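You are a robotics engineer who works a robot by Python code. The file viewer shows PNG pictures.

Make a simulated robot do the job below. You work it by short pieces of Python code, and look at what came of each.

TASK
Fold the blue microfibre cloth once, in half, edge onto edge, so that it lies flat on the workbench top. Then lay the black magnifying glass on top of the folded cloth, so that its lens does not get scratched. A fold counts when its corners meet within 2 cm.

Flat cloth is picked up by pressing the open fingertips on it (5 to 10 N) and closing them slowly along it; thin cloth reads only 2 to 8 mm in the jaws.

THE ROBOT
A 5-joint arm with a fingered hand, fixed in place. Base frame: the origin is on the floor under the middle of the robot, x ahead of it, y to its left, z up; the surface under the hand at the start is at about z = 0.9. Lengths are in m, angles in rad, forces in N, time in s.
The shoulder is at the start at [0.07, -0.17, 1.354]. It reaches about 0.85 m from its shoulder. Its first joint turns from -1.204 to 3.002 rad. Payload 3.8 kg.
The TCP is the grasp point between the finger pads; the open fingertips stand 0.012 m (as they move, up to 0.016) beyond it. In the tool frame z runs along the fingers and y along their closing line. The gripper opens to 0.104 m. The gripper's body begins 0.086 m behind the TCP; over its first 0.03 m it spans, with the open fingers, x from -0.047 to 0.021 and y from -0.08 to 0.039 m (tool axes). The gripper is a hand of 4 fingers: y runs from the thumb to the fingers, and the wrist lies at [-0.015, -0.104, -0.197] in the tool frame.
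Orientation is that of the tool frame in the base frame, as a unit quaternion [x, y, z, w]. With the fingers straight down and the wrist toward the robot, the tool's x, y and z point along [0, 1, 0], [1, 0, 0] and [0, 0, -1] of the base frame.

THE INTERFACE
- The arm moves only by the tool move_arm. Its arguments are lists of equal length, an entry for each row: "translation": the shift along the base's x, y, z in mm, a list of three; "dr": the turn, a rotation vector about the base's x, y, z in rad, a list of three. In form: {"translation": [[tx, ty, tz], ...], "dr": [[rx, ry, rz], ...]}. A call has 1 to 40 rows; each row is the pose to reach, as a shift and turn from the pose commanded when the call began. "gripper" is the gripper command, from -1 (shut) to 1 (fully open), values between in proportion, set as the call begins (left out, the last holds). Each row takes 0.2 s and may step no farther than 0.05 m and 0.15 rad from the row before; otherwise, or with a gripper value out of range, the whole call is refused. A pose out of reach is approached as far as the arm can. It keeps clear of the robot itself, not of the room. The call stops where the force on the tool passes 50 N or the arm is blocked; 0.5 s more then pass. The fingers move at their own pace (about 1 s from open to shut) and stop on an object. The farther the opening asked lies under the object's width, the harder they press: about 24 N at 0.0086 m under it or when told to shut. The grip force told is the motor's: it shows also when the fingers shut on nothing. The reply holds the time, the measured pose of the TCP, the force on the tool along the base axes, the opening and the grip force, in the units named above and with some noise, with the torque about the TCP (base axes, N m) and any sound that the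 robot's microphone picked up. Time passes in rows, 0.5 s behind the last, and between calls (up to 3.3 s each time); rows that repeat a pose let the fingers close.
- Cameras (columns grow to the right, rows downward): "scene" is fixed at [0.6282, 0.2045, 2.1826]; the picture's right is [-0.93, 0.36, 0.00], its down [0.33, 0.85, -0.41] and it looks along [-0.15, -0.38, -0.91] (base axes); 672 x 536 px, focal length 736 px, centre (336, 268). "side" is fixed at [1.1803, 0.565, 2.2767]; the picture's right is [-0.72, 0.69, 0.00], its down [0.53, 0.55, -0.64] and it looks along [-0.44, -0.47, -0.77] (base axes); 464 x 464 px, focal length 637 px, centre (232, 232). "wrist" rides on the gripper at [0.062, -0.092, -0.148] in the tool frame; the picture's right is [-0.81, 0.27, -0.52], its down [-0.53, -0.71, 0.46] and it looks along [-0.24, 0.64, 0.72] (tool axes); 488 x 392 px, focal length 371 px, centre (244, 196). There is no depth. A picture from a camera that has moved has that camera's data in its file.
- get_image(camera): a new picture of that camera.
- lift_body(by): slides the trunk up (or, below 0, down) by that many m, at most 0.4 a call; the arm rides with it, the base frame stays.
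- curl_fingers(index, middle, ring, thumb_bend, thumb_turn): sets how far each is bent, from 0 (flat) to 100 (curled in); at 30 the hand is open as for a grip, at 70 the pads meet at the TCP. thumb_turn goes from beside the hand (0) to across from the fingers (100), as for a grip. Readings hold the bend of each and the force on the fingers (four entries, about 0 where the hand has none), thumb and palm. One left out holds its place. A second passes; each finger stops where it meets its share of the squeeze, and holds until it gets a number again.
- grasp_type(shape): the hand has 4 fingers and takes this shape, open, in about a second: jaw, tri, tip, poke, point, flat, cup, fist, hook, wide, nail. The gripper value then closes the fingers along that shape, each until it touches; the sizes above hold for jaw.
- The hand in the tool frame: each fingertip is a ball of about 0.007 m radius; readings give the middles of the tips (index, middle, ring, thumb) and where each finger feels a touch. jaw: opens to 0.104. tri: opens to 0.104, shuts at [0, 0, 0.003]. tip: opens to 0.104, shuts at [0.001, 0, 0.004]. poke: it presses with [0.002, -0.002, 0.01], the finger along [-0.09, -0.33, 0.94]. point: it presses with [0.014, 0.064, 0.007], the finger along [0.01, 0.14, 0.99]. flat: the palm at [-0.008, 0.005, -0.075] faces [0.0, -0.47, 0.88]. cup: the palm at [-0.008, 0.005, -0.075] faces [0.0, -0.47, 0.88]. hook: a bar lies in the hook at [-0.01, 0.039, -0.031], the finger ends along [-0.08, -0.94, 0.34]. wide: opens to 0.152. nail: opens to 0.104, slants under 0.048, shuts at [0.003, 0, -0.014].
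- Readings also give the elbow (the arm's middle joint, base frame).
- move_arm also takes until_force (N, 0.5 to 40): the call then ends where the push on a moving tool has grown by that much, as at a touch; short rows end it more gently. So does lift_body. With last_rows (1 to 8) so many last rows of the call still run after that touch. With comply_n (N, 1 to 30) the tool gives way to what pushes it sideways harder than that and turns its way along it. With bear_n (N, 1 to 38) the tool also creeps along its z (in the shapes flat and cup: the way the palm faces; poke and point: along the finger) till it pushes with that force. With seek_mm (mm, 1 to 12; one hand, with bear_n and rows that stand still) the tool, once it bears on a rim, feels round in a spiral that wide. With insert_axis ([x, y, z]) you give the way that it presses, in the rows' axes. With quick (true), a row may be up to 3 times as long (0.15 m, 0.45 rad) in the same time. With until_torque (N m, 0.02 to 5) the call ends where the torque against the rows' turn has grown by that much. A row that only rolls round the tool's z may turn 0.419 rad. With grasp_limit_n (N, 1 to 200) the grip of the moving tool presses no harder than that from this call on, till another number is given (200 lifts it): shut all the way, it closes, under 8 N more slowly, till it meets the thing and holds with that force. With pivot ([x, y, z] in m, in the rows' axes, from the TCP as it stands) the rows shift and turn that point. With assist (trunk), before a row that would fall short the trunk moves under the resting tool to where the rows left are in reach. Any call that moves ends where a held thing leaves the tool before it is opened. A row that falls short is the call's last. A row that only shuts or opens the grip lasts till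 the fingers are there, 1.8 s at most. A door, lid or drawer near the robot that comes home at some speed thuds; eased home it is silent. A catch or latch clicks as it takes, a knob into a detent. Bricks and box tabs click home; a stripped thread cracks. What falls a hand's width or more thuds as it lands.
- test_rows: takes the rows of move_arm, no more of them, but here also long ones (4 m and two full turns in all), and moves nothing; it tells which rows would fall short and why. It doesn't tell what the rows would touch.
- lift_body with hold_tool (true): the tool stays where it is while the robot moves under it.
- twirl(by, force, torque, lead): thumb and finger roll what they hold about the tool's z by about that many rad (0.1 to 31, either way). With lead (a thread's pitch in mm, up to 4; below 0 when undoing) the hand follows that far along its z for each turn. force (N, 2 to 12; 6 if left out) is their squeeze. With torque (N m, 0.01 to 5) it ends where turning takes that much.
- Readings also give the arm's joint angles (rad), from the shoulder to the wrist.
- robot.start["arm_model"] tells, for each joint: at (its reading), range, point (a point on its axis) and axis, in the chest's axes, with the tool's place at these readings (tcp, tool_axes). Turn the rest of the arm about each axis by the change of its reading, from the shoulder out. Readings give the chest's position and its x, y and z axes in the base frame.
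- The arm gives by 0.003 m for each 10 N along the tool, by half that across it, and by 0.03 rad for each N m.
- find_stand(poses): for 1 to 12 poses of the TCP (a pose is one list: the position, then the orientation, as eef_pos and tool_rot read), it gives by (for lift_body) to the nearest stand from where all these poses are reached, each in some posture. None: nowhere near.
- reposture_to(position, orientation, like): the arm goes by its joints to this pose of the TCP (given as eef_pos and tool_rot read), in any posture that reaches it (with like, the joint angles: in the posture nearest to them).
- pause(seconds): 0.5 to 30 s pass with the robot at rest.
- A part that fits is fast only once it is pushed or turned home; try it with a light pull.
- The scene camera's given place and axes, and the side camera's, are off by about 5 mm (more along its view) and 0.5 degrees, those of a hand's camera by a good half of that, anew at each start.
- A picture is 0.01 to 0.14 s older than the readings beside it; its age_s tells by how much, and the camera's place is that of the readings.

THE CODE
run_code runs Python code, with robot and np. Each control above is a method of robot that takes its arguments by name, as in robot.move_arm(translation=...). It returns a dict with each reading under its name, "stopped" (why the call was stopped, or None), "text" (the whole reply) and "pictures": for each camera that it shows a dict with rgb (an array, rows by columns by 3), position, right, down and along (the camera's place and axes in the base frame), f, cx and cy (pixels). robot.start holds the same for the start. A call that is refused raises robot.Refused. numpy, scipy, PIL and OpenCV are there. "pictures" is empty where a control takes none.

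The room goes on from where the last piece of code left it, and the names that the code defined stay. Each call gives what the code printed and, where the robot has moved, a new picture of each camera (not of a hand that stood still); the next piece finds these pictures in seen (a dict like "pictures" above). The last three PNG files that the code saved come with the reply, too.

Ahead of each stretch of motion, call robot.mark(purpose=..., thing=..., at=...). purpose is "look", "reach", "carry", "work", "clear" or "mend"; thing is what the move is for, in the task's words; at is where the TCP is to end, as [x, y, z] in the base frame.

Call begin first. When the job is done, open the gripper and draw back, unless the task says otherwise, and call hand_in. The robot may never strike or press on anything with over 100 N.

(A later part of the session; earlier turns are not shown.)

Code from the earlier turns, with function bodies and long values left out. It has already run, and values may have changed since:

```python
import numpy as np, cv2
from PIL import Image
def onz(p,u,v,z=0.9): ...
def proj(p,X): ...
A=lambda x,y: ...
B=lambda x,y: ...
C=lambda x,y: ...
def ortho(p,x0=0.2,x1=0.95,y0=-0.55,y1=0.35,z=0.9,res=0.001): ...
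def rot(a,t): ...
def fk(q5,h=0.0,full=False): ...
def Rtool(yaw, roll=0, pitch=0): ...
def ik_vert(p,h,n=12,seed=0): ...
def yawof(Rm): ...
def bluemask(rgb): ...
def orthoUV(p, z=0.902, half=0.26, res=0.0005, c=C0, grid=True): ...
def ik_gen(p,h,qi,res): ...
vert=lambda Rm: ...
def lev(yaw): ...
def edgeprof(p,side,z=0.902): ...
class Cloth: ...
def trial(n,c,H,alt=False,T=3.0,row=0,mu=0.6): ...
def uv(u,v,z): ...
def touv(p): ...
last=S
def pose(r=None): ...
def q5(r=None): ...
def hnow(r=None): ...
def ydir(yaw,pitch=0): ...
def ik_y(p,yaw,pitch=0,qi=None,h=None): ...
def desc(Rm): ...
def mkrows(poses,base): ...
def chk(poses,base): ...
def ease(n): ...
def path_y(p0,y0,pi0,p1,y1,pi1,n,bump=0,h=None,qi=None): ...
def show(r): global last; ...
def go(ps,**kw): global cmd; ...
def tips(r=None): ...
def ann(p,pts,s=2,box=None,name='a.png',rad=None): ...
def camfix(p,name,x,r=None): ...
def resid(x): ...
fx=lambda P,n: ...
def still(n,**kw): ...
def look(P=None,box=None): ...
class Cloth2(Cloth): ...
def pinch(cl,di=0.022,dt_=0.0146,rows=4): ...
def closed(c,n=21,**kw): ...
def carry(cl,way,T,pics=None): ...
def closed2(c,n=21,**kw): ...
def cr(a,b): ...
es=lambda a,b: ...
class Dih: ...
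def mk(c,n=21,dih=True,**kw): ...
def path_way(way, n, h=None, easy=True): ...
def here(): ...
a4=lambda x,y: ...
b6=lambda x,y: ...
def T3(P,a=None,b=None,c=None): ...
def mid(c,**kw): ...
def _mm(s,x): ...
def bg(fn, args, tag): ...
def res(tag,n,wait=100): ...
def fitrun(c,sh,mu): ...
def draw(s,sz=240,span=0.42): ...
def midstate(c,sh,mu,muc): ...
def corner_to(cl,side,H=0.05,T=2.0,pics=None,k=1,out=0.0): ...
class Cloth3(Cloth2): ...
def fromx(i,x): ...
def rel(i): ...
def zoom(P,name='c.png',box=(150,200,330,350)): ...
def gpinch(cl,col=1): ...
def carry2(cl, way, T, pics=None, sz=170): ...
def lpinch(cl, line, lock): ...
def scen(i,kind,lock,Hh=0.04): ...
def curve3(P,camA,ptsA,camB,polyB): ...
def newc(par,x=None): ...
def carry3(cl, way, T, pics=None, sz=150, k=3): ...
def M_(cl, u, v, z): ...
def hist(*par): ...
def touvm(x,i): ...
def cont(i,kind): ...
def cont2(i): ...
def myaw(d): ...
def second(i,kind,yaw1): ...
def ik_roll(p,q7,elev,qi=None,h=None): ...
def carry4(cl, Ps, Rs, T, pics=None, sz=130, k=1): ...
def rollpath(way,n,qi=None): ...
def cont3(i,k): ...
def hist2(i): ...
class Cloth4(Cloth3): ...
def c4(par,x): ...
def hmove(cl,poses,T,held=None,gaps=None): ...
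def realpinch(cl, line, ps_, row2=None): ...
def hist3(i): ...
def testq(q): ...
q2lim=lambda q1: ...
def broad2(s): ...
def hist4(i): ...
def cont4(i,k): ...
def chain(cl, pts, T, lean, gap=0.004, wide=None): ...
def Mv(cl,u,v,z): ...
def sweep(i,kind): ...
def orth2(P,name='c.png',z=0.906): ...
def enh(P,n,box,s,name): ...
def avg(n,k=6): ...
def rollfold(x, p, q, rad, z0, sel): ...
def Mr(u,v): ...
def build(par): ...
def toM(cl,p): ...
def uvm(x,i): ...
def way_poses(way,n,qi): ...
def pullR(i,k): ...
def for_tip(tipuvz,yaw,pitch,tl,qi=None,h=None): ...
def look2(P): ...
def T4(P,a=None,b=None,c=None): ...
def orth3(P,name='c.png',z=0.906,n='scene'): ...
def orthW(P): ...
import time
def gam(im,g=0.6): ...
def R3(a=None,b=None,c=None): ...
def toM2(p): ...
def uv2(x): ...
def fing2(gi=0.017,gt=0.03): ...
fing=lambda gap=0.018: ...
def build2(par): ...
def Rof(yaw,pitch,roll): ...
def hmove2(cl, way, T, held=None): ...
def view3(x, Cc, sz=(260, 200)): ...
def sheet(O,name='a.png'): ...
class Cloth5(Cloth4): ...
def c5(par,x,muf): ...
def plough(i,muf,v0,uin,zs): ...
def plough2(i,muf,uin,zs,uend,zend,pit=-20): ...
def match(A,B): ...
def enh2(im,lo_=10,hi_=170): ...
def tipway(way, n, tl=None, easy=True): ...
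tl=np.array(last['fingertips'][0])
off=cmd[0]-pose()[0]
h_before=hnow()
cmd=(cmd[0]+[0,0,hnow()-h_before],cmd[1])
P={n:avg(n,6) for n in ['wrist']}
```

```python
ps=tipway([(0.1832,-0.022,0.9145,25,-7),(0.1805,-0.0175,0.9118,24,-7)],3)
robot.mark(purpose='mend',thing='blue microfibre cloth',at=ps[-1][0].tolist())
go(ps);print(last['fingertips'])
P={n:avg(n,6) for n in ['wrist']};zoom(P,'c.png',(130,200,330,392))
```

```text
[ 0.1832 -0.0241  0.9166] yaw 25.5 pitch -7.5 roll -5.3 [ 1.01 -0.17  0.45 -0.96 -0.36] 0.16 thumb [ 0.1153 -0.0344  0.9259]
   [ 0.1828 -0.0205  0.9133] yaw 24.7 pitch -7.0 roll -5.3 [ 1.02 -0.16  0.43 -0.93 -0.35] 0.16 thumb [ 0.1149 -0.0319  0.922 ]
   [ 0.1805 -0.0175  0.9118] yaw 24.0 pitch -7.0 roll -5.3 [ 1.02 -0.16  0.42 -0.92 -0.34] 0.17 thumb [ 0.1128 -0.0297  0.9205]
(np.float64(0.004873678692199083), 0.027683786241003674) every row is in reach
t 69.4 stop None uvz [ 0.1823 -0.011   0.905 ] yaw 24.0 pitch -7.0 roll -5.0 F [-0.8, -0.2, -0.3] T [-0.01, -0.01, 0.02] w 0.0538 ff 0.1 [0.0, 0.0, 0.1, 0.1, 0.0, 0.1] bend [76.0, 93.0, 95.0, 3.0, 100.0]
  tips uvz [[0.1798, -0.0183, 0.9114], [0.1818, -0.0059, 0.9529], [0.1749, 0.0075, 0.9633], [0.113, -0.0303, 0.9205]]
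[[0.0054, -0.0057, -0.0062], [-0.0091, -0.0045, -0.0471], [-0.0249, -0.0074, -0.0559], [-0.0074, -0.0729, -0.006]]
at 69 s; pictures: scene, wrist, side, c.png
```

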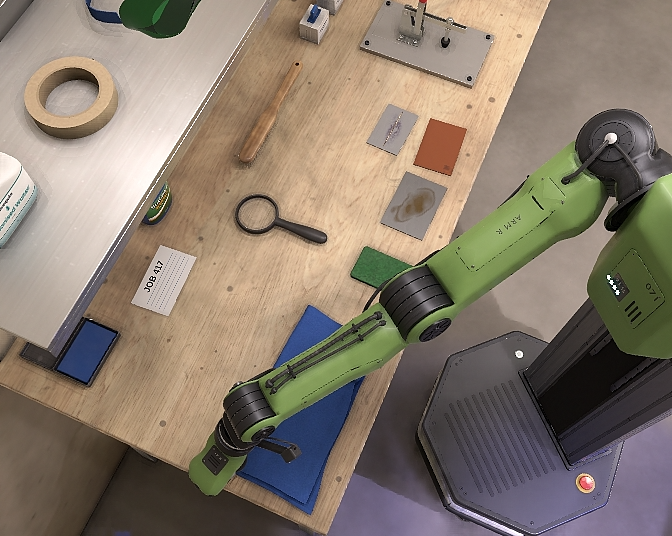

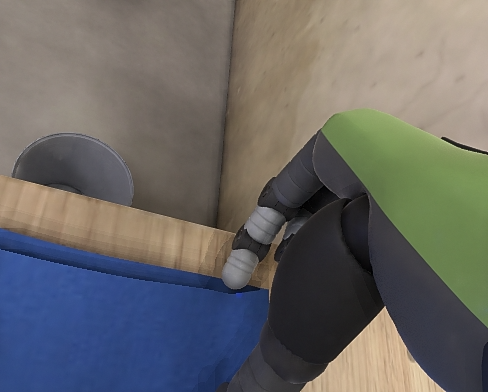

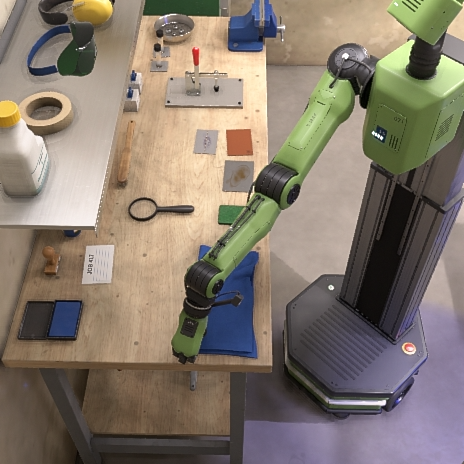

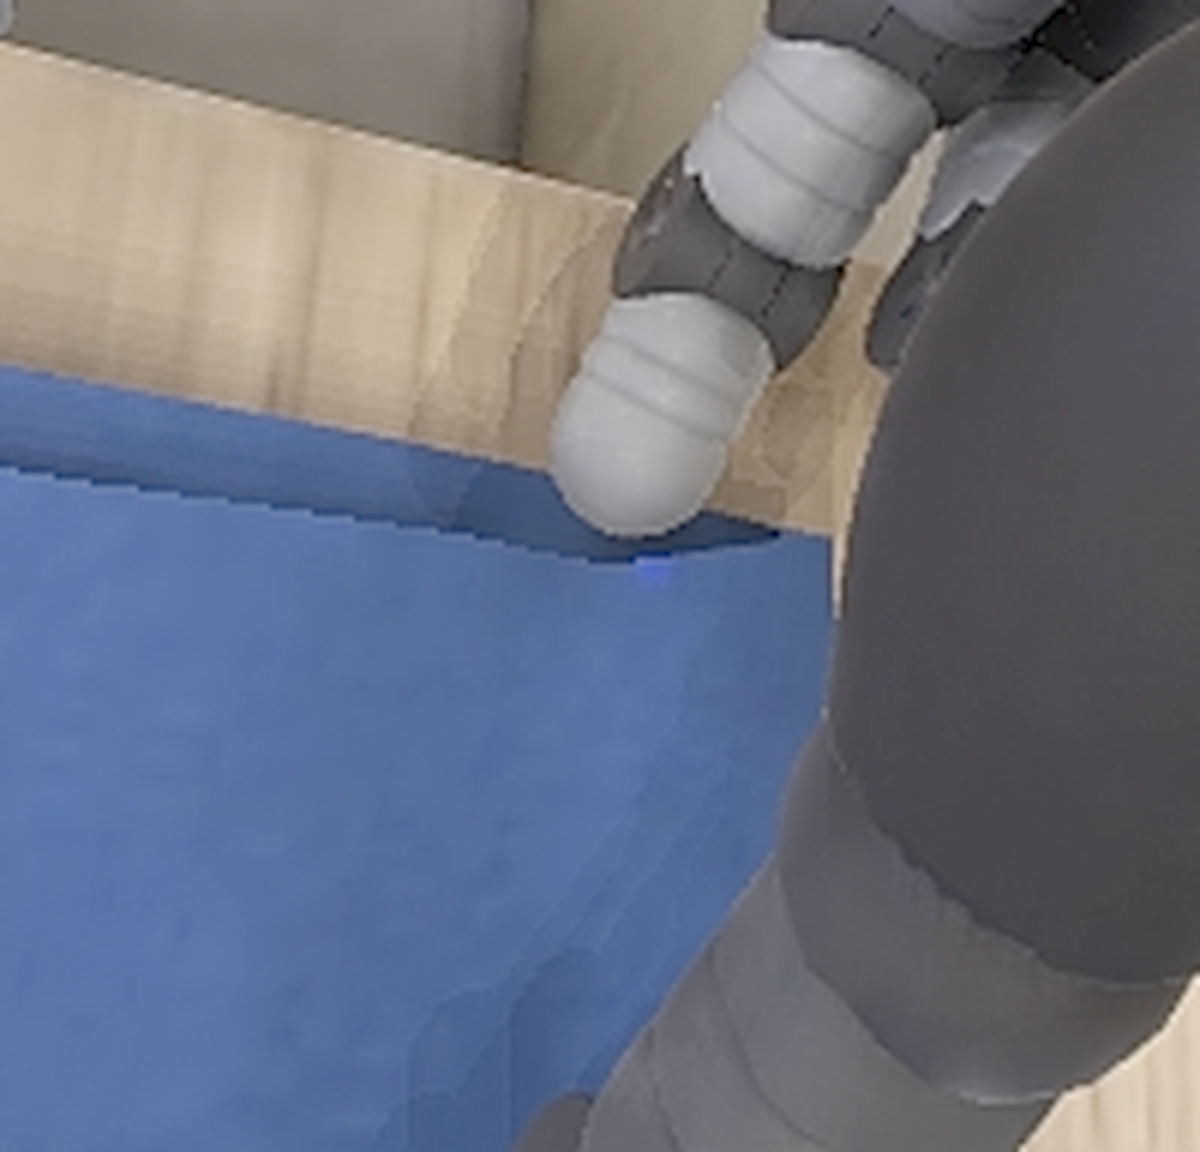

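```python
Pprev=dict(P)
P={n:avg(n,16) for n in ['wrist']};pw=fx(P,'wrist')
im=ann(pw,[tips()[0],uv(0.1749,-0.0063,0.9171),uv(0.1726,-0.0154,0.9183),uv(0.1698,-0.0281,0.9134),uv(0.1709,-0.0391,0.9103),uv(0.1766,-0.0045,0.9106),uv(0.1768,-0.0085,0.9032),uv(0.1787,-0.0412,0.9039)],10,(180,240,290,320),None)
a=(proj(pw,tips()[0])-[180,240])*10;cv2.circle(im,(int(a[0]),int(a[1])),int(0.007*371/np.linalg.norm(tips()[0]-pw['position'])*10),(0,255,0),1)
Image.fromarray(gam(im)).save('c.png');print(touv(pw['position']))
```

```text
[ 0.1413 -0.1075  1.0598]
at 69 s; pictures: c.png
```

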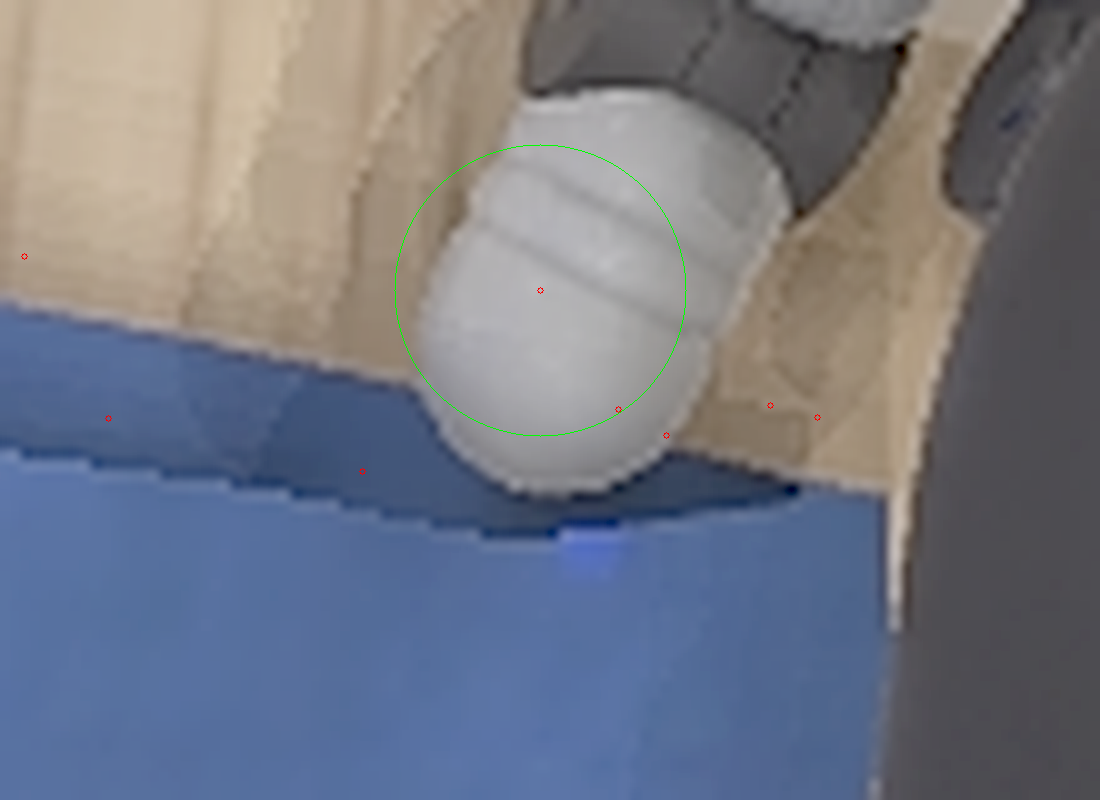

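```python
Pa=P
ps=tipway([(0.186,-0.0175,0.9108,24,-5.5)],2)
robot.mark(purpose='mend',thing='blue microfibre cloth',at=ps[-1][0].tolist())
go(ps);print(last['fingertips'])
P={n:avg(n,12) for n in ['wrist']};pw=fx(P,'wrist')
RIM=[uv(0.1749,-0.0063,0.9171),uv(0.1726,-0.0154,0.9183),uv(0.1698,-0.0281,0.9134),uv(0.1709,-0.0391,0.9103),uv(0.1766,-0.0045,0.9106),uv(0.1768,-0.0085,0.9032),uv(0.1787,-0.0412,0.9039)]
Image.fromarray(gam(ann(pw,[tips()[0]]+RIM,10,(180,240,290,320),None))).save('c.png')
```

```text
[ 0.1829 -0.0179  0.9111] yaw 24.0 pitch -6.3 roll -5.4 [ 1.03 -0.16  0.41 -0.9  -0.34] 0.17 thumb [ 0.1161 -0.0299  0.9194]
   [ 0.186  -0.0175  0.9108] yaw 24.0 pitch -5.5 roll -5.6 [ 1.03 -0.16  0.39 -0.87 -0.34] 0.16 thumb [ 0.1191 -0.0295  0.9183]
(np.float64(0.0032194432032512216), 0.013461627277591662) every row is in reach
t 70.3 stop None uvz [ 0.1884 -0.0116  0.9054] yaw 24.0 pitch -5.5 roll -5.4 F [0.1, -0.4, 0.0] T [0.02, -0.01, 0.0] w 0.054 ff 0.0 [0.1, 0.0, 0.0, 0.1, 0.0, 0.1] bend [76.0, 93.0, 95.0, 4.0, 100.0]
  tips uvz [[0.1857, -0.019, 0.9116], [0.1868, -0.0072, 0.9534], [0.1797, 0.006, 0.9638], [0.1188, -0.0303, 0.9188]]
[[0.0054, -0.0057, -0.0062], [-0.0091, -0.0045, -0.0471], [-0.0249, -0.0074, -0.0559], [-0.0081, -0.0726, -0.0057]]
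at 70 s; pictures: scene, wrist, side, c.png
```

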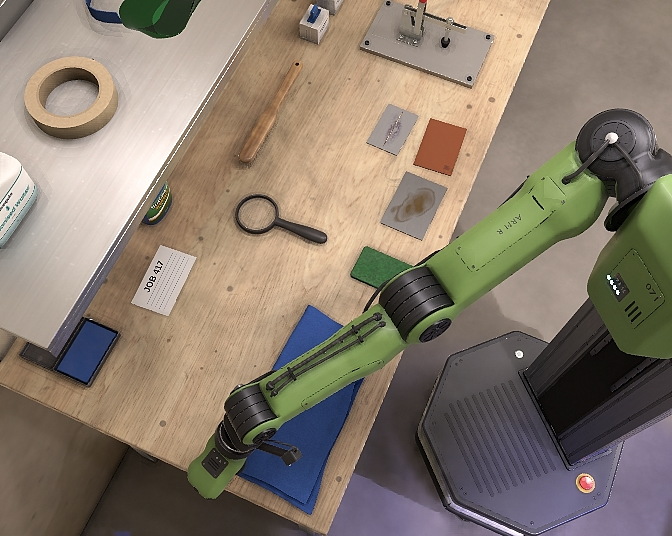

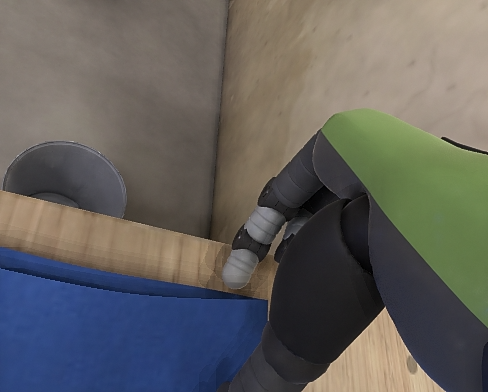

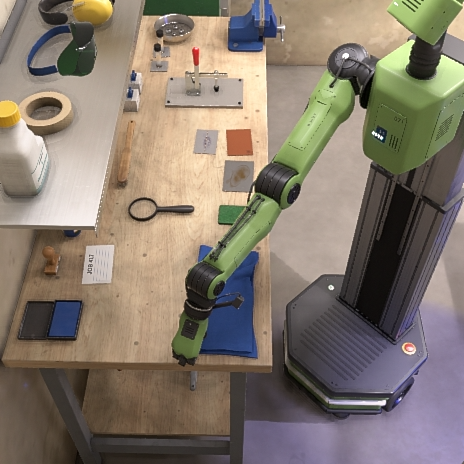

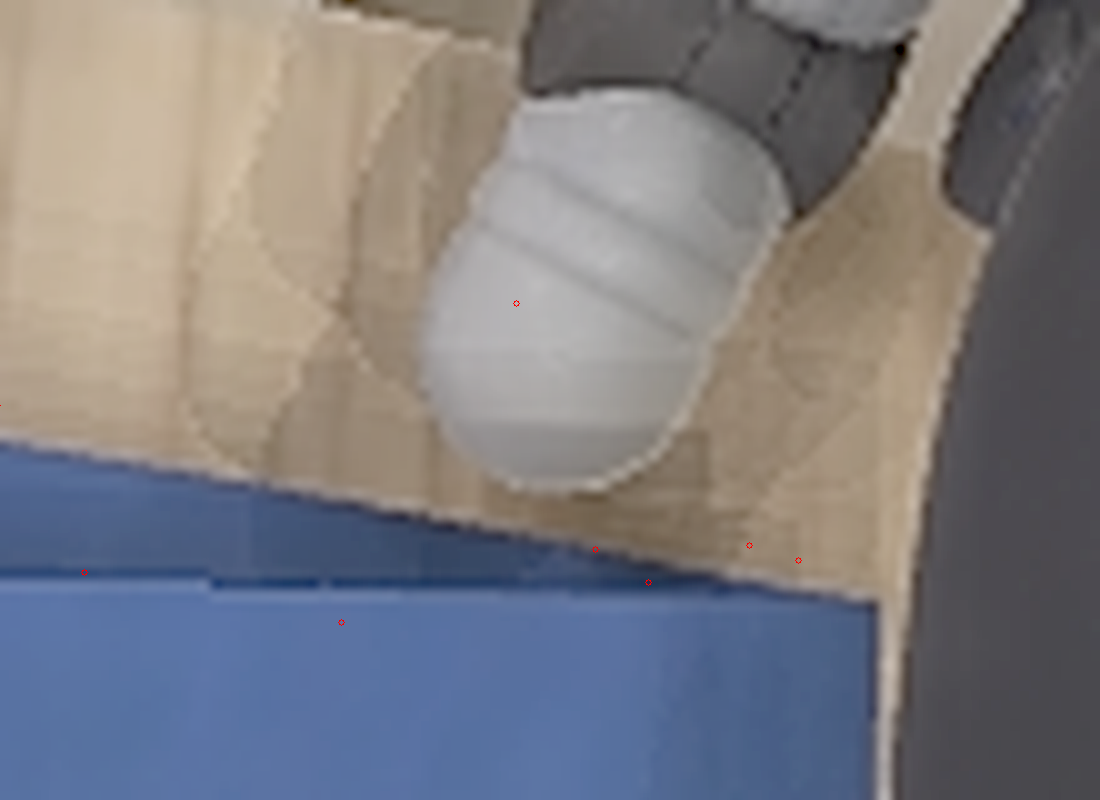

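```python
ps=tipway([(0.178,-0.017,0.9114,24,-7.5),(0.170,-0.018,0.9124,24,-10),(0.161,-0.020,0.9132,24,-12.5)],6,easy=False)
robot.mark(purpose='mend',thing='blue microfibre cloth',at=ps[-1][0].tolist())
go(ps)
P={n:avg(n,8) for n in ['scene','side','wrist']}
def look3(P):
    Image.fromarray(gam(ann(fx(P,'scene'),[],7,(195,420,335,525),None))).save('a.png')
    Image.fromarray(gam(ann(fx(P,'side'),[],11,(172,315,272,375),None))).save('b.png')
    Image.fromarray(gam(ann(fx(P,'wrist'),[],4,(0,170,330,392),None))).save('c.png')
look3(P)
```

```text
[ 0.1816 -0.0175  0.9113] yaw 24.0 pitch -6.5 roll -5.6 [ 1.04 -0.16  0.37 -0.88 -0.34] 0.17 thumb [ 0.1148 -0.0287  0.9197]
   [ 0.1775 -0.017   0.9114] yaw 24.0 pitch -7.6 roll -5.5 [ 1.05 -0.15  0.36 -0.9  -0.34] 0.17 thumb [ 0.1109 -0.0282  0.9211]
   [ 0.1733 -0.0175  0.9119] yaw 24.0 pitch -9.0 roll -5.2 [ 1.06 -0.15  0.35 -0.92 -0.34] 0.18 thumb [ 0.1069 -0.0285  0.923 ]
   [ 0.1692 -0.0182  0.9125] yaw 24.0 pitch -10.2 roll -4.9 [ 1.07 -0.15  0.34 -0.94 -0.34] 0.18 thumb [ 0.103  -0.0291  0.925 ]
   [ 0.1651 -0.019   0.9129] yaw 24.0 pitch -11.4 roll -4.7 [ 1.07 -0.14  0.34 -0.97 -0.34] 0.18 thumb [ 0.0991 -0.0298  0.9267]
   [ 0.161  -0.02    0.9132] yaw 24.0 pitch -12.5 roll -4.4 [ 1.07 -0.14  0.35 -0.99 -0.34] 0.18 thumb [ 0.0953 -0.0308  0.9282]
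(np.float64(0.004453204961199975), 0.023257480815769154) every row is in reach
t 72.0 stop None uvz [ 0.1637 -0.0104  0.908 ] yaw 23.7 pitch -12.2 roll -4.0 F [-0.7, -0.1, -0.9] T [-0.02, -0.02, -0.01] w 0.0539 ff 0.0 [0.0, 0.1, 0.0, 0.1, 0.1, 0.0] bend [76.0, 93.0, 95.0, 7.0, 100.0]
  tips uvz [[0.1618, -0.0174, 0.9149], [0.1669, -0.0029, 0.9555], [0.1607, 0.0109, 0.9658], [0.096, -0.0285, 0.9295]]
at 72 s; pictures: scene, wrist, side, a.png, b.png, c.png
```

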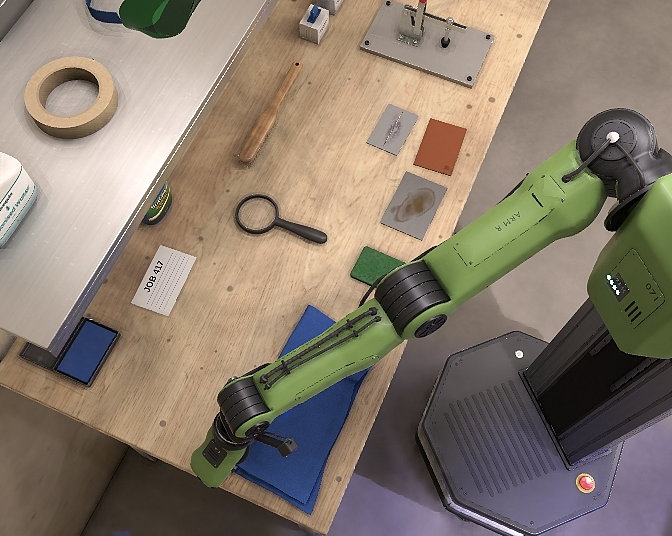

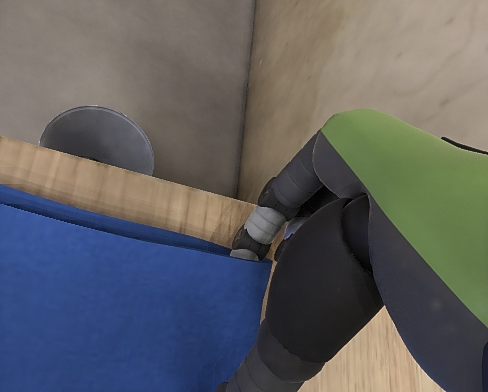

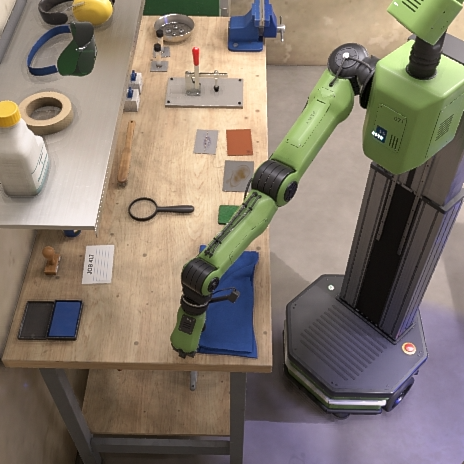

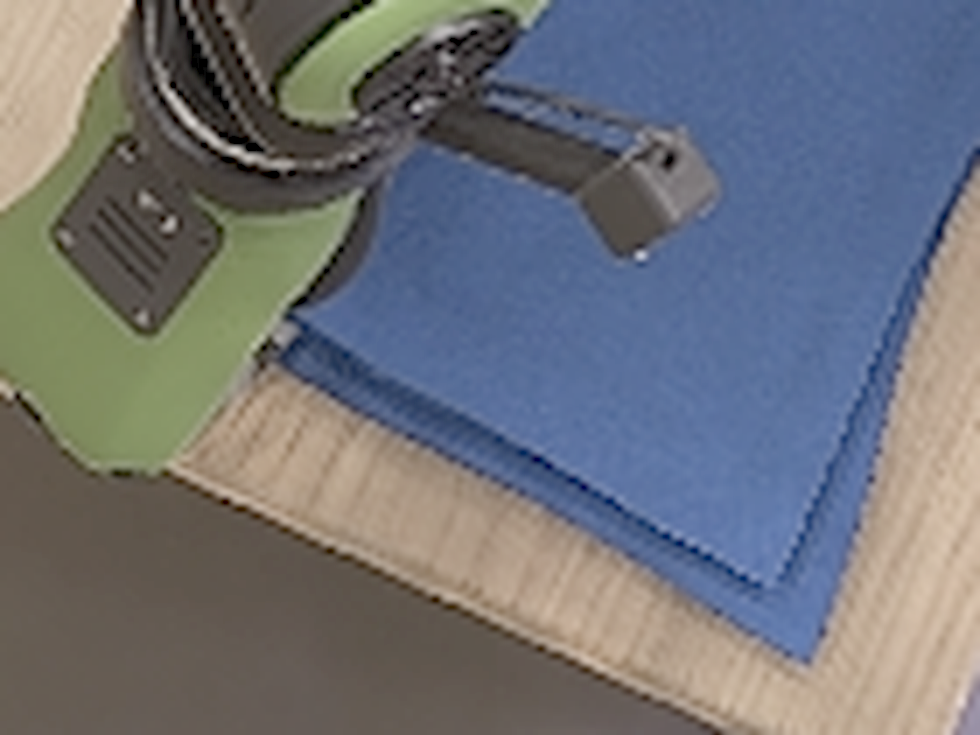

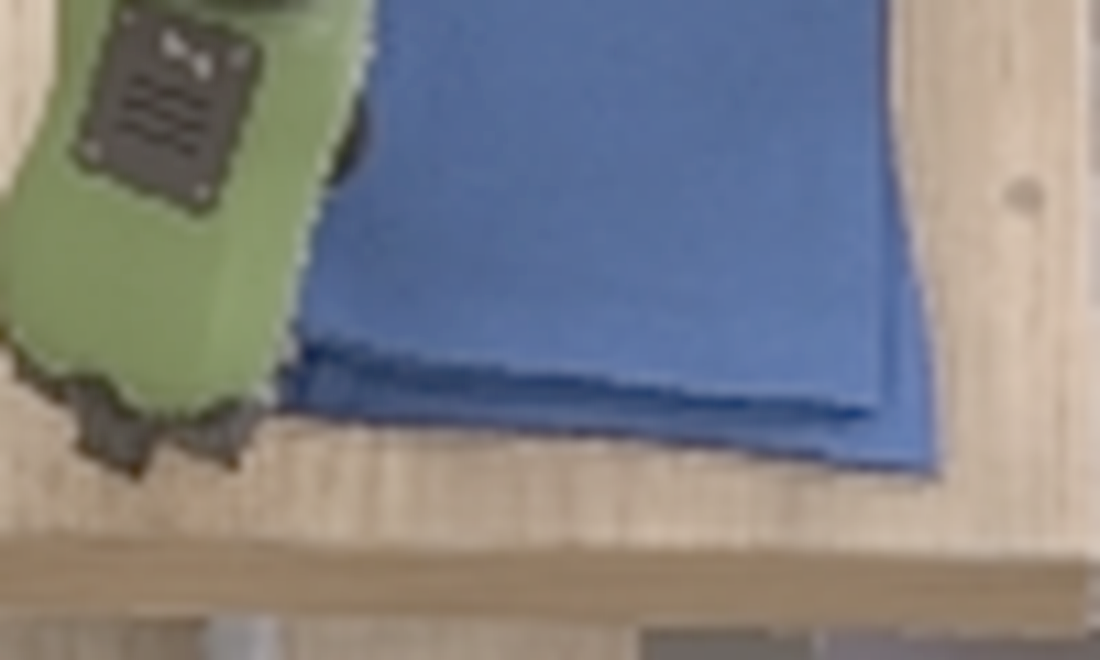

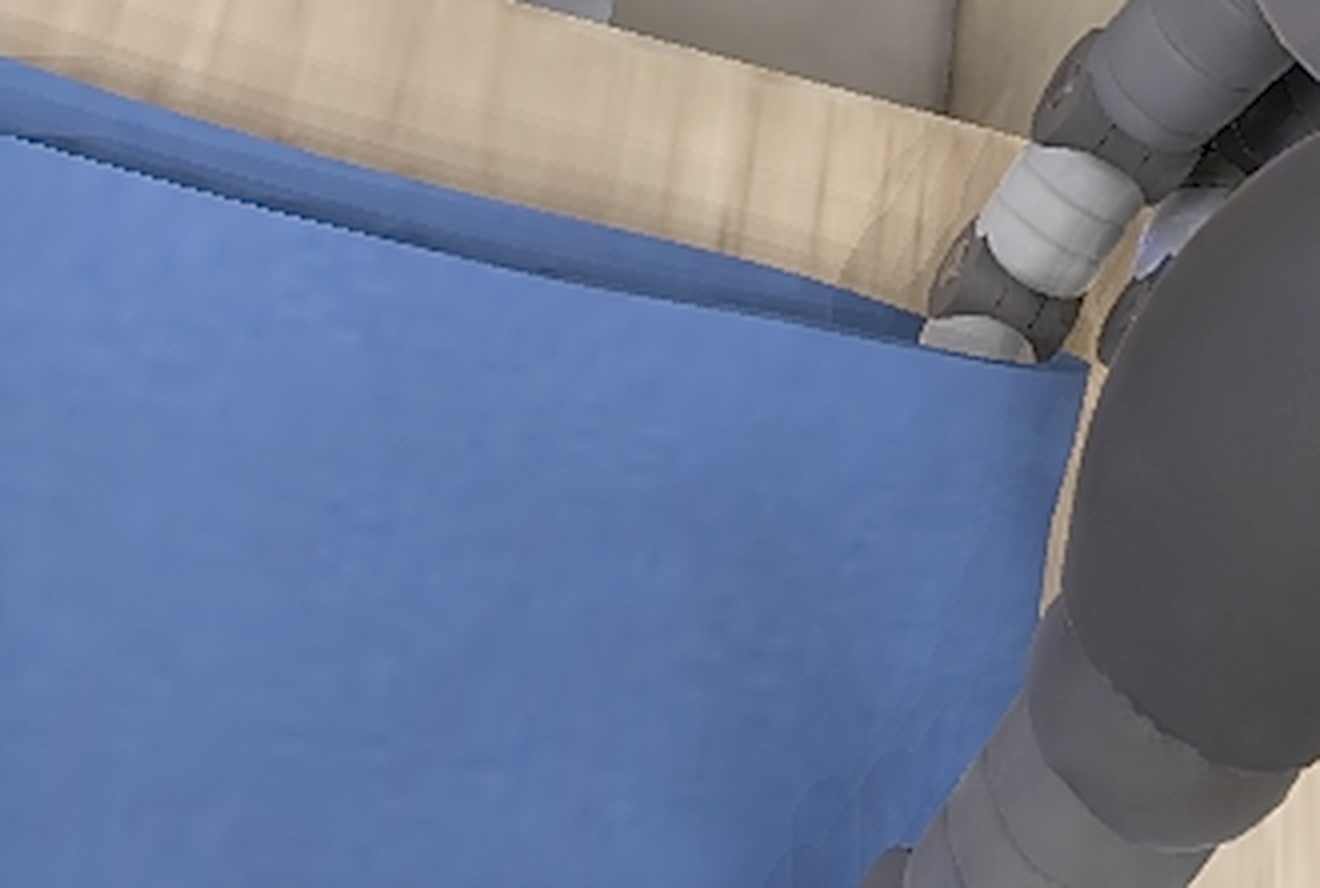

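```python
ps=tipway([(0.155,-0.032,0.914,24,-15),(0.153,-0.058,0.914,24,-18)],6,easy=False)
robot.mark(purpose='mend',thing='blue microfibre cloth',at=ps[-1][0].tolist())
go(ps)
P={n:avg(n,8) for n in ['scene','side','wrist']};look3(P)
```

```text
[ 0.1581 -0.0236  0.9144] yaw 24.0 pitch -13.7 roll -3.5 [ 1.04 -0.15  0.42 -1.05 -0.34] 0.18 thumb [ 0.0926 -0.0343  0.9305]
   [ 0.1554 -0.03    0.914 ] yaw 24.0 pitch -14.7 roll -2.8 [ 1.02 -0.15  0.46 -1.1  -0.33] 0.18 thumb [ 0.0902 -0.0406  0.9312]
   [ 0.1543 -0.0367  0.914 ] yaw 24.0 pitch -15.6 roll -2.0 [ 1.01 -0.15  0.48 -1.13 -0.32] 0.17 thumb [ 0.0894 -0.0472  0.932 ]
   [ 0.1536 -0.0436  0.9139] yaw 24.0 pitch -16.5 roll -1.2 [ 1.   -0.16  0.5  -1.16 -0.31] 0.16 thumb [ 0.0888 -0.054   0.9327]
   [ 0.1531 -0.0507  0.9139] yaw 24.0 pitch -17.3 roll -0.4 [ 0.99 -0.17  0.52 -1.18 -0.3 ] 0.16 thumb [ 0.0885 -0.061   0.9334]
   [ 0.153 -0.058  0.914] yaw 24.0 pitch -18.0 roll 0.3 [ 0.97 -0.17  0.55 -1.21 -0.29] 0.15 thumb [ 0.0886 -0.0683  0.9341]
(np.float64(0.007449922359380861), 0.024703871774976075) every row is in reach
t 73.6 stop None uvz [ 0.1535 -0.0537  0.9058] yaw 24.0 pitch -17.6 roll 0.5 F [0.0, -0.4, -0.7] T [0.02, -0.02, -0.02] w 0.0539 ff 0.1 [0.0, 0.0, 0.0, 0.0, 0.0, 0.0] bend [76.0, 93.0, 95.0, 7.0, 100.0]
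  tips uvz [[0.1521, -0.0599, 0.9135], [0.1594, -0.0412, 0.952], [0.1536, -0.0265, 0.9611], [0.0876, -0.0702, 0.9331]]
at 74 s; pictures: scene, wrist, side, a.png, b.png, c.png
```

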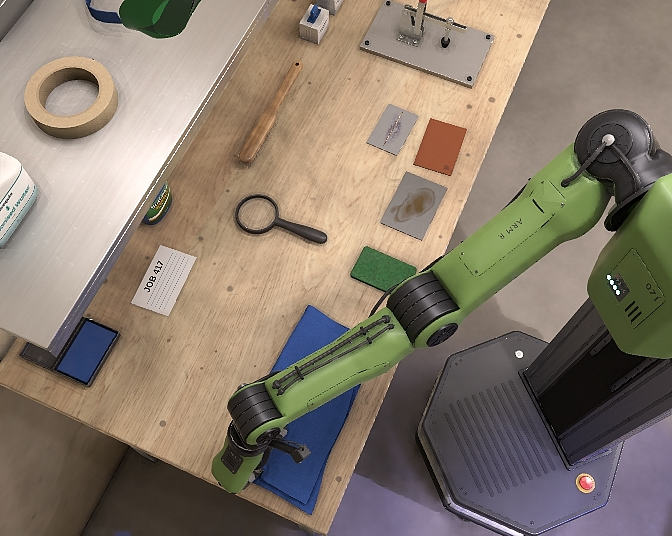

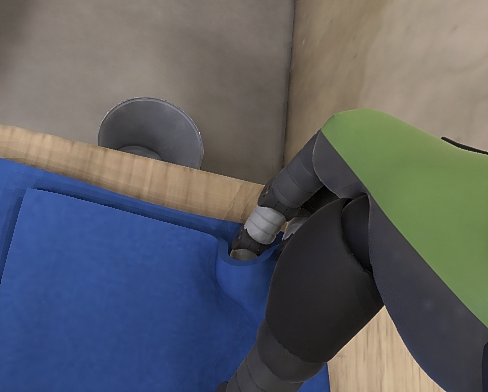

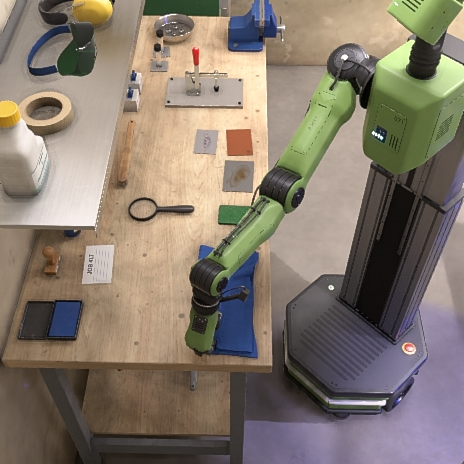

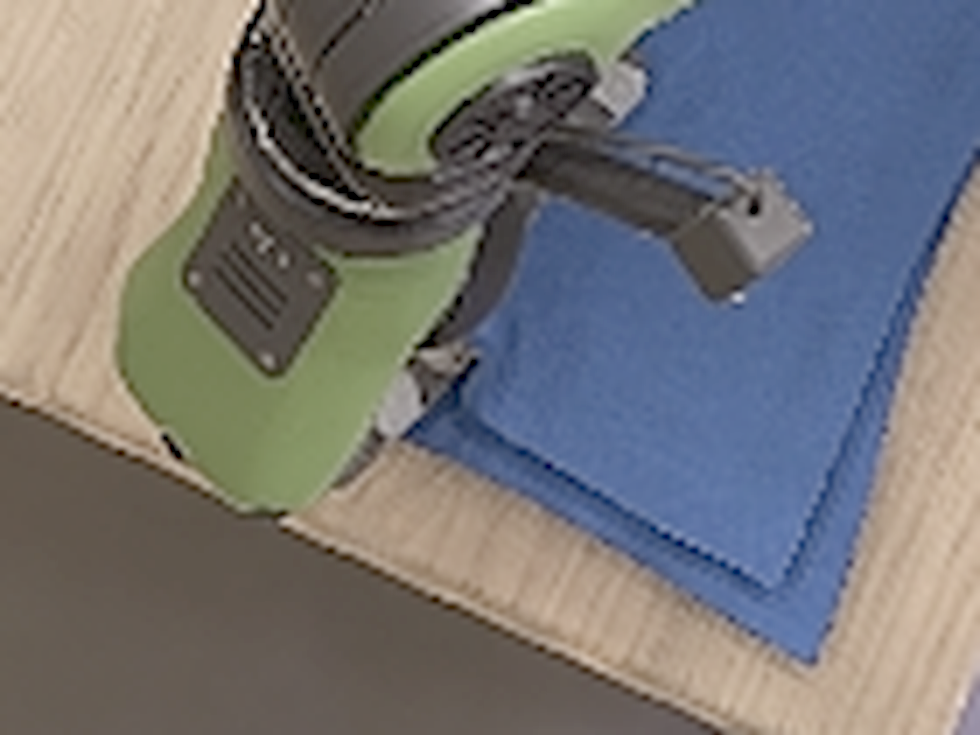

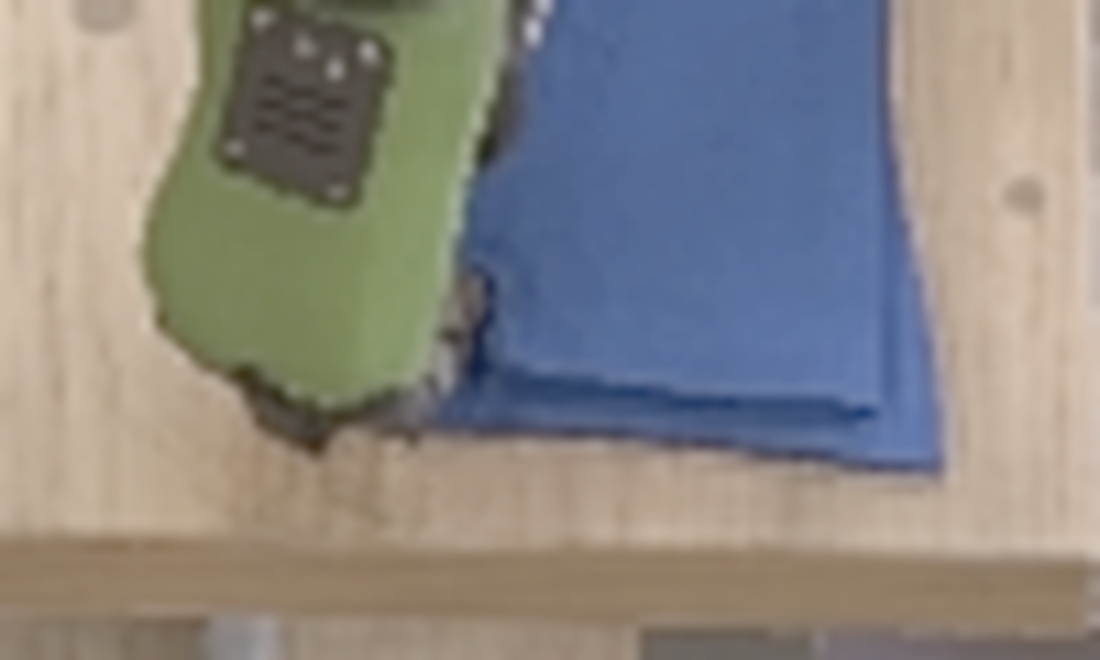

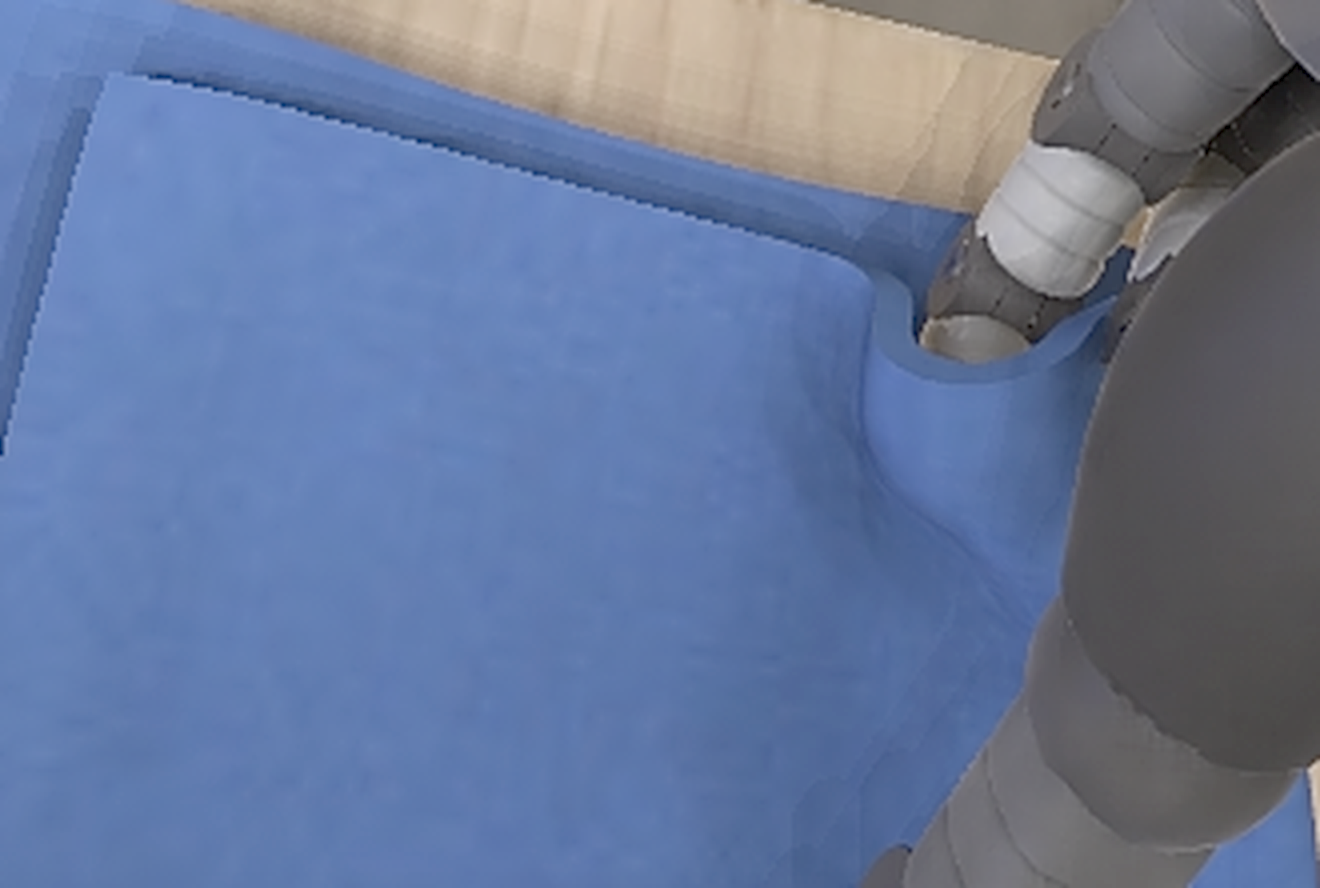

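```python
def fing2(gi=0.0,gt=0.07):
    t0=np.array([0.0054,-0.008,-0.0055]);d1=np.array([0.03,0.75,-0.66]);d2=np.array([0.05,0.5,-0.86])
    I=[np.r_[t0+d1*s_,0.0072] for s_ in (0,0.005,0.010,0.015)]+[np.r_[t0+d1*0.02,0.008]]+[np.r_[t0+d1*0.02+d2*s_,0.0078] for s_ in (0.006,0.012,0.018)]
    return np.array(I+[[-0.008,-gt,-0.006,0.0075]])
W=lambda u_,v_,z_,pit=None:(u_-0.002,v_,z_,24,np.interp(v_,[-0.135,-0.06,-0.02],[-24,-18,-12]) if pit is None else pit,np.interp(v_,[-0.135,-0.02],[8,-4]),0.07)
PARS2=[(0.012,0.2,0.5,0.8),(0.0145,0.2,0.5,1.0),(0.0145,0.05,0.6,0.6),(0.017,0.2,0.6,0.8)]
def sofar(i,muf):
    x=build2(PARS2[i]);cl=c5(PARS2[i],x,muf);out=[]
    for w,T in [([W(0.188,-0.015,0.9114,-6),W(0.178,-0.015,0.9114,-7),W(0.17,-0.016,0.9128,-10),W(0.162,-0.017,0.9145)],0.8),([W(0.162,-0.017,0.9145),W(0.155,-0.03,0.914),W(0.154,-0.045,0.914),W(0.153,-0.06,0.9135)],1.0)]:
        Cc=hmove2(cl,w,T);out.append((cl.x.copy(),Cc))
    return out
ARG=[(i,m_) for m_ in [1.2,1.8] for i in range(4)]
t=time.time();pr=bg(sofar,ARG,'sf');OS=res('sf',len(ARG),110);print(time.time()-t)
Image.fromarray(np.vstack([np.hstack([view3(*o[k]) for o in OS[j*4:j*4+4]]) for j in range(2) for k in range(2)])).save('a.png')
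for o in OS: print(uv2(o[-1][0][20::21])[3:12].tolist())
pw=fx(P,'wrist');print('F',touv(onz(pw,108/4,170+73/4,0.909)),'foot',touv(onz(pw,850/4,170+260/4,0.91)))
```

```text
39.024842739105225
[[0.1715, -0.1015, 0.9069], [0.1707, -0.0859, 0.9105], [0.1567, -0.0825, 0.9175], [0.1409, -0.0829, 0.9201], [0.1418, -0.0679, 0.9148], [0.1438, -0.0528, 0.9099], [0.1552, -0.0421, 0.9132], [0.1662, -0.0308, 0.9164], [0.1698, -0.0178, 0.9079]]
[[0.1665, -0.1053, 0.9168], [0.1564, -0.1006, 0.9283], [0.1528, -0.085, 0.9282], [0.15, -0.0727, 0.9184], [0.1422, -0.0588, 0.9172], [0.1513, -0.0456, 0.9159], [0.1603, -0.0324, 0.9176], [0.1688, -0.0189, 0.9197], [0.1703, -0.017, 0.9039]]
[[0.1712, -0.1035, 0.9123], [0.1701, -0.0884, 0.9175], [0.1683, -0.0735, 0.9231], [0.1632, -0.0623, 0.9334], [0.1612, -0.0488, 0.925], [0.1658, -0.0335, 0.9235], [0.1695, -0.0181, 0.9207], [0.1713, -0.0049, 0.9116], [0.1719, -0.0186, 0.9033]]
[[0.1709, -0.1024, 0.9115], [0.1697, -0.0871, 0.9162], [0.1671, -0.0736, 0.9244], [0.1634, -0.0608, 0.9334], [0.1572, -0.0506, 0.9227], [0.1628, -0.0358, 0.9204], [0.1675, -0.0206, 0.9182], [0.1709, -0.0057, 0.9132], [0.1711, -0.018, 0.903]]
[[0.1711, -0.1012, 0.9085], [0.1702, -0.0855, 0.9114], [0.1547, -0.083, 0.9148], [0.1387, -0.0841, 0.9136], [0.1428, -0.0694, 0.9181], [0.1437, -0.0577, 0.9073], [0.1543, -0.046, 0.9103], [0.1644, -0.0339, 0.9135], [0.1685, -0.0188, 0.9103]]
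[[0.1668, -0.1047, 0.9161], [0.1569, -0.1004, 0.9279], [0.1533, -0.0851, 0.9307], [0.1522, -0.0723, 0.9212], [0.1432, -0.0593, 0.9187], [0.1512, -0.0455, 0.9171], [0.1601, -0.0323, 0.9189], [0.1685, -0.0186, 0.92], [0.1699, -0.0168, 0.9041]]
[[0.1718, -0.105, 0.9066], [0.1712, -0.0893, 0.9096], [0.1615, -0.0832, 0.9208], [0.1482, -0.0805, 0.9293], [0.1446, -0.0684, 0.9194], [0.1421, -0.057, 0.9087], [0.1527, -0.0454, 0.912], [0.1626, -0.0341, 0.9178], [0.1693, -0.0211, 0.9113]]
[[0.171, -0.102, 0.9102], [0.1695, -0.0872, 0.9162], [0.167, -0.0734, 0.924], [0.1631, -0.0609, 0.9332], [0.1561, -0.0512, 0.9225], [0.1613, -0.0363, 0.9197], [0.1666, -0.0212, 0.9184], [0.1706, -0.0063, 0.9141], [0.1708, -0.0179, 0.9031]]
F [ 0.1742 -0.152   0.909 ] foot [ 0.168  -0.0716  0.91  ]
at 74 s; pictures: a.png
```

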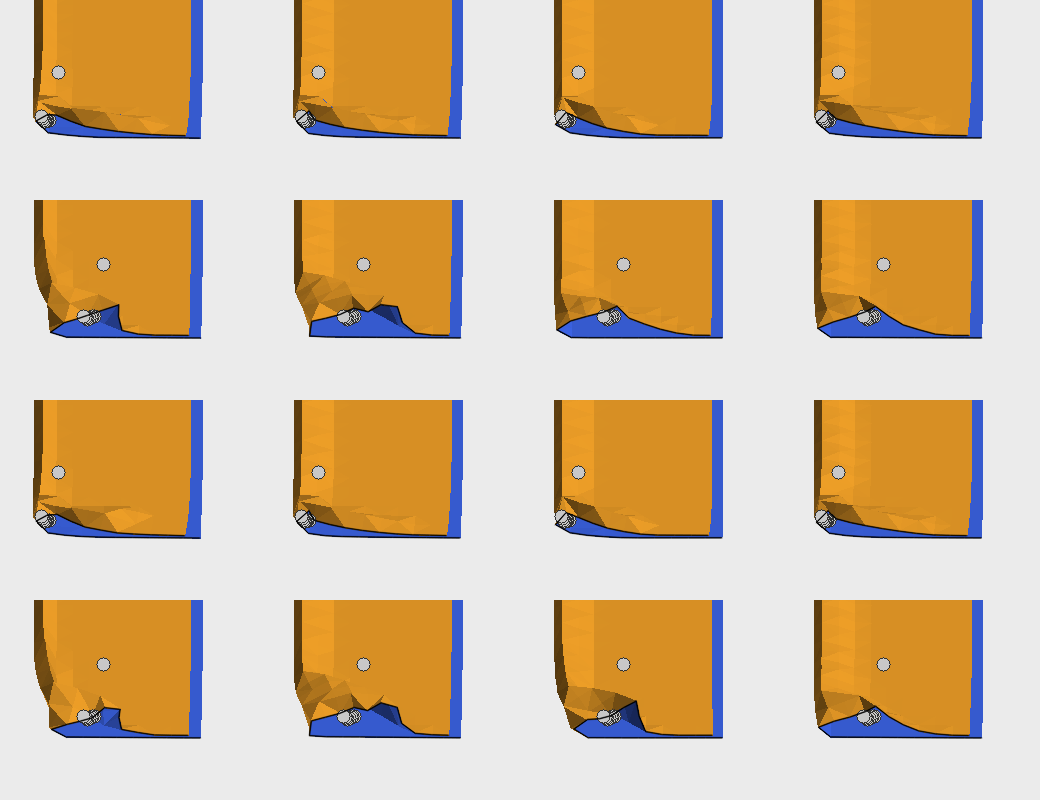

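```python
ps=tipway([(0.162,-0.064,0.9205,24,-18.5),(0.152,-0.076,0.9155,24,-20)],6,easy=False)
robot.mark(purpose='mend',thing='blue microfibre cloth',at=ps[-1][0].tolist())
go(ps)
P={n:avg(n,8) for n in ['scene','side','wrist']};look3(P)
```

```text
[ 0.158  -0.0611  0.9175] yaw 24.0 pitch -18.1 roll 0.4 [ 1.01 -0.18  0.49 -1.19 -0.28] 0.14 thumb [ 0.0936 -0.0713  0.9378]
   [ 0.1614 -0.0628  0.92  ] yaw 24.0 pitch -18.4 roll 0.6 [ 1.03 -0.19  0.45 -1.18 -0.27] 0.14 thumb [ 0.0971 -0.073   0.9405]
   [ 0.1619 -0.065   0.9205] yaw 24.0 pitch -18.6 roll 0.8 [ 1.04 -0.19  0.44 -1.18 -0.26] 0.14 thumb [ 0.0977 -0.0752  0.9412]
   [ 0.1606 -0.068   0.92  ] yaw 24.0 pitch -19.0 roll 1.1 [ 1.02 -0.19  0.47 -1.2  -0.26] 0.14 thumb [ 0.0965 -0.0781  0.941 ]
   [ 0.1575 -0.0717  0.9184] yaw 24.0 pitch -19.5 roll 1.6 [ 1.   -0.19  0.51 -1.23 -0.26] 0.13 thumb [ 0.0935 -0.0818  0.9399]
   [ 0.152  -0.076   0.9155] yaw 24.0 pitch -20.0 roll 2.1 [ 0.96 -0.19  0.58 -1.27 -0.26] 0.13 thumb [ 0.0882 -0.0861  0.9374]
(np.float64(0.007707204540393758), 0.013117702623163299) every row is in reach
t 75.1 stop None uvz [ 0.1519 -0.0701  0.9085] yaw 24.2 pitch -19.6 roll 2.3 F [-0.2, -0.5, 0.4] T [-0.01, -0.03, 0.03] w 0.0539 ff 0.1 [0.1, 0.0, 0.0, 0.0, 0.1, 0.1] bend [76.0, 93.0, 95.0, 7.0, 100.0]
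  tips uvz [[0.1507, -0.0761, 0.9165], [0.1587, -0.0558, 0.954], [0.1529, -0.0407, 0.9627], [0.0867, -0.086, 0.9379]]
at 75 s; pictures: scene, wrist, side, a.png, b.png, c.png
```

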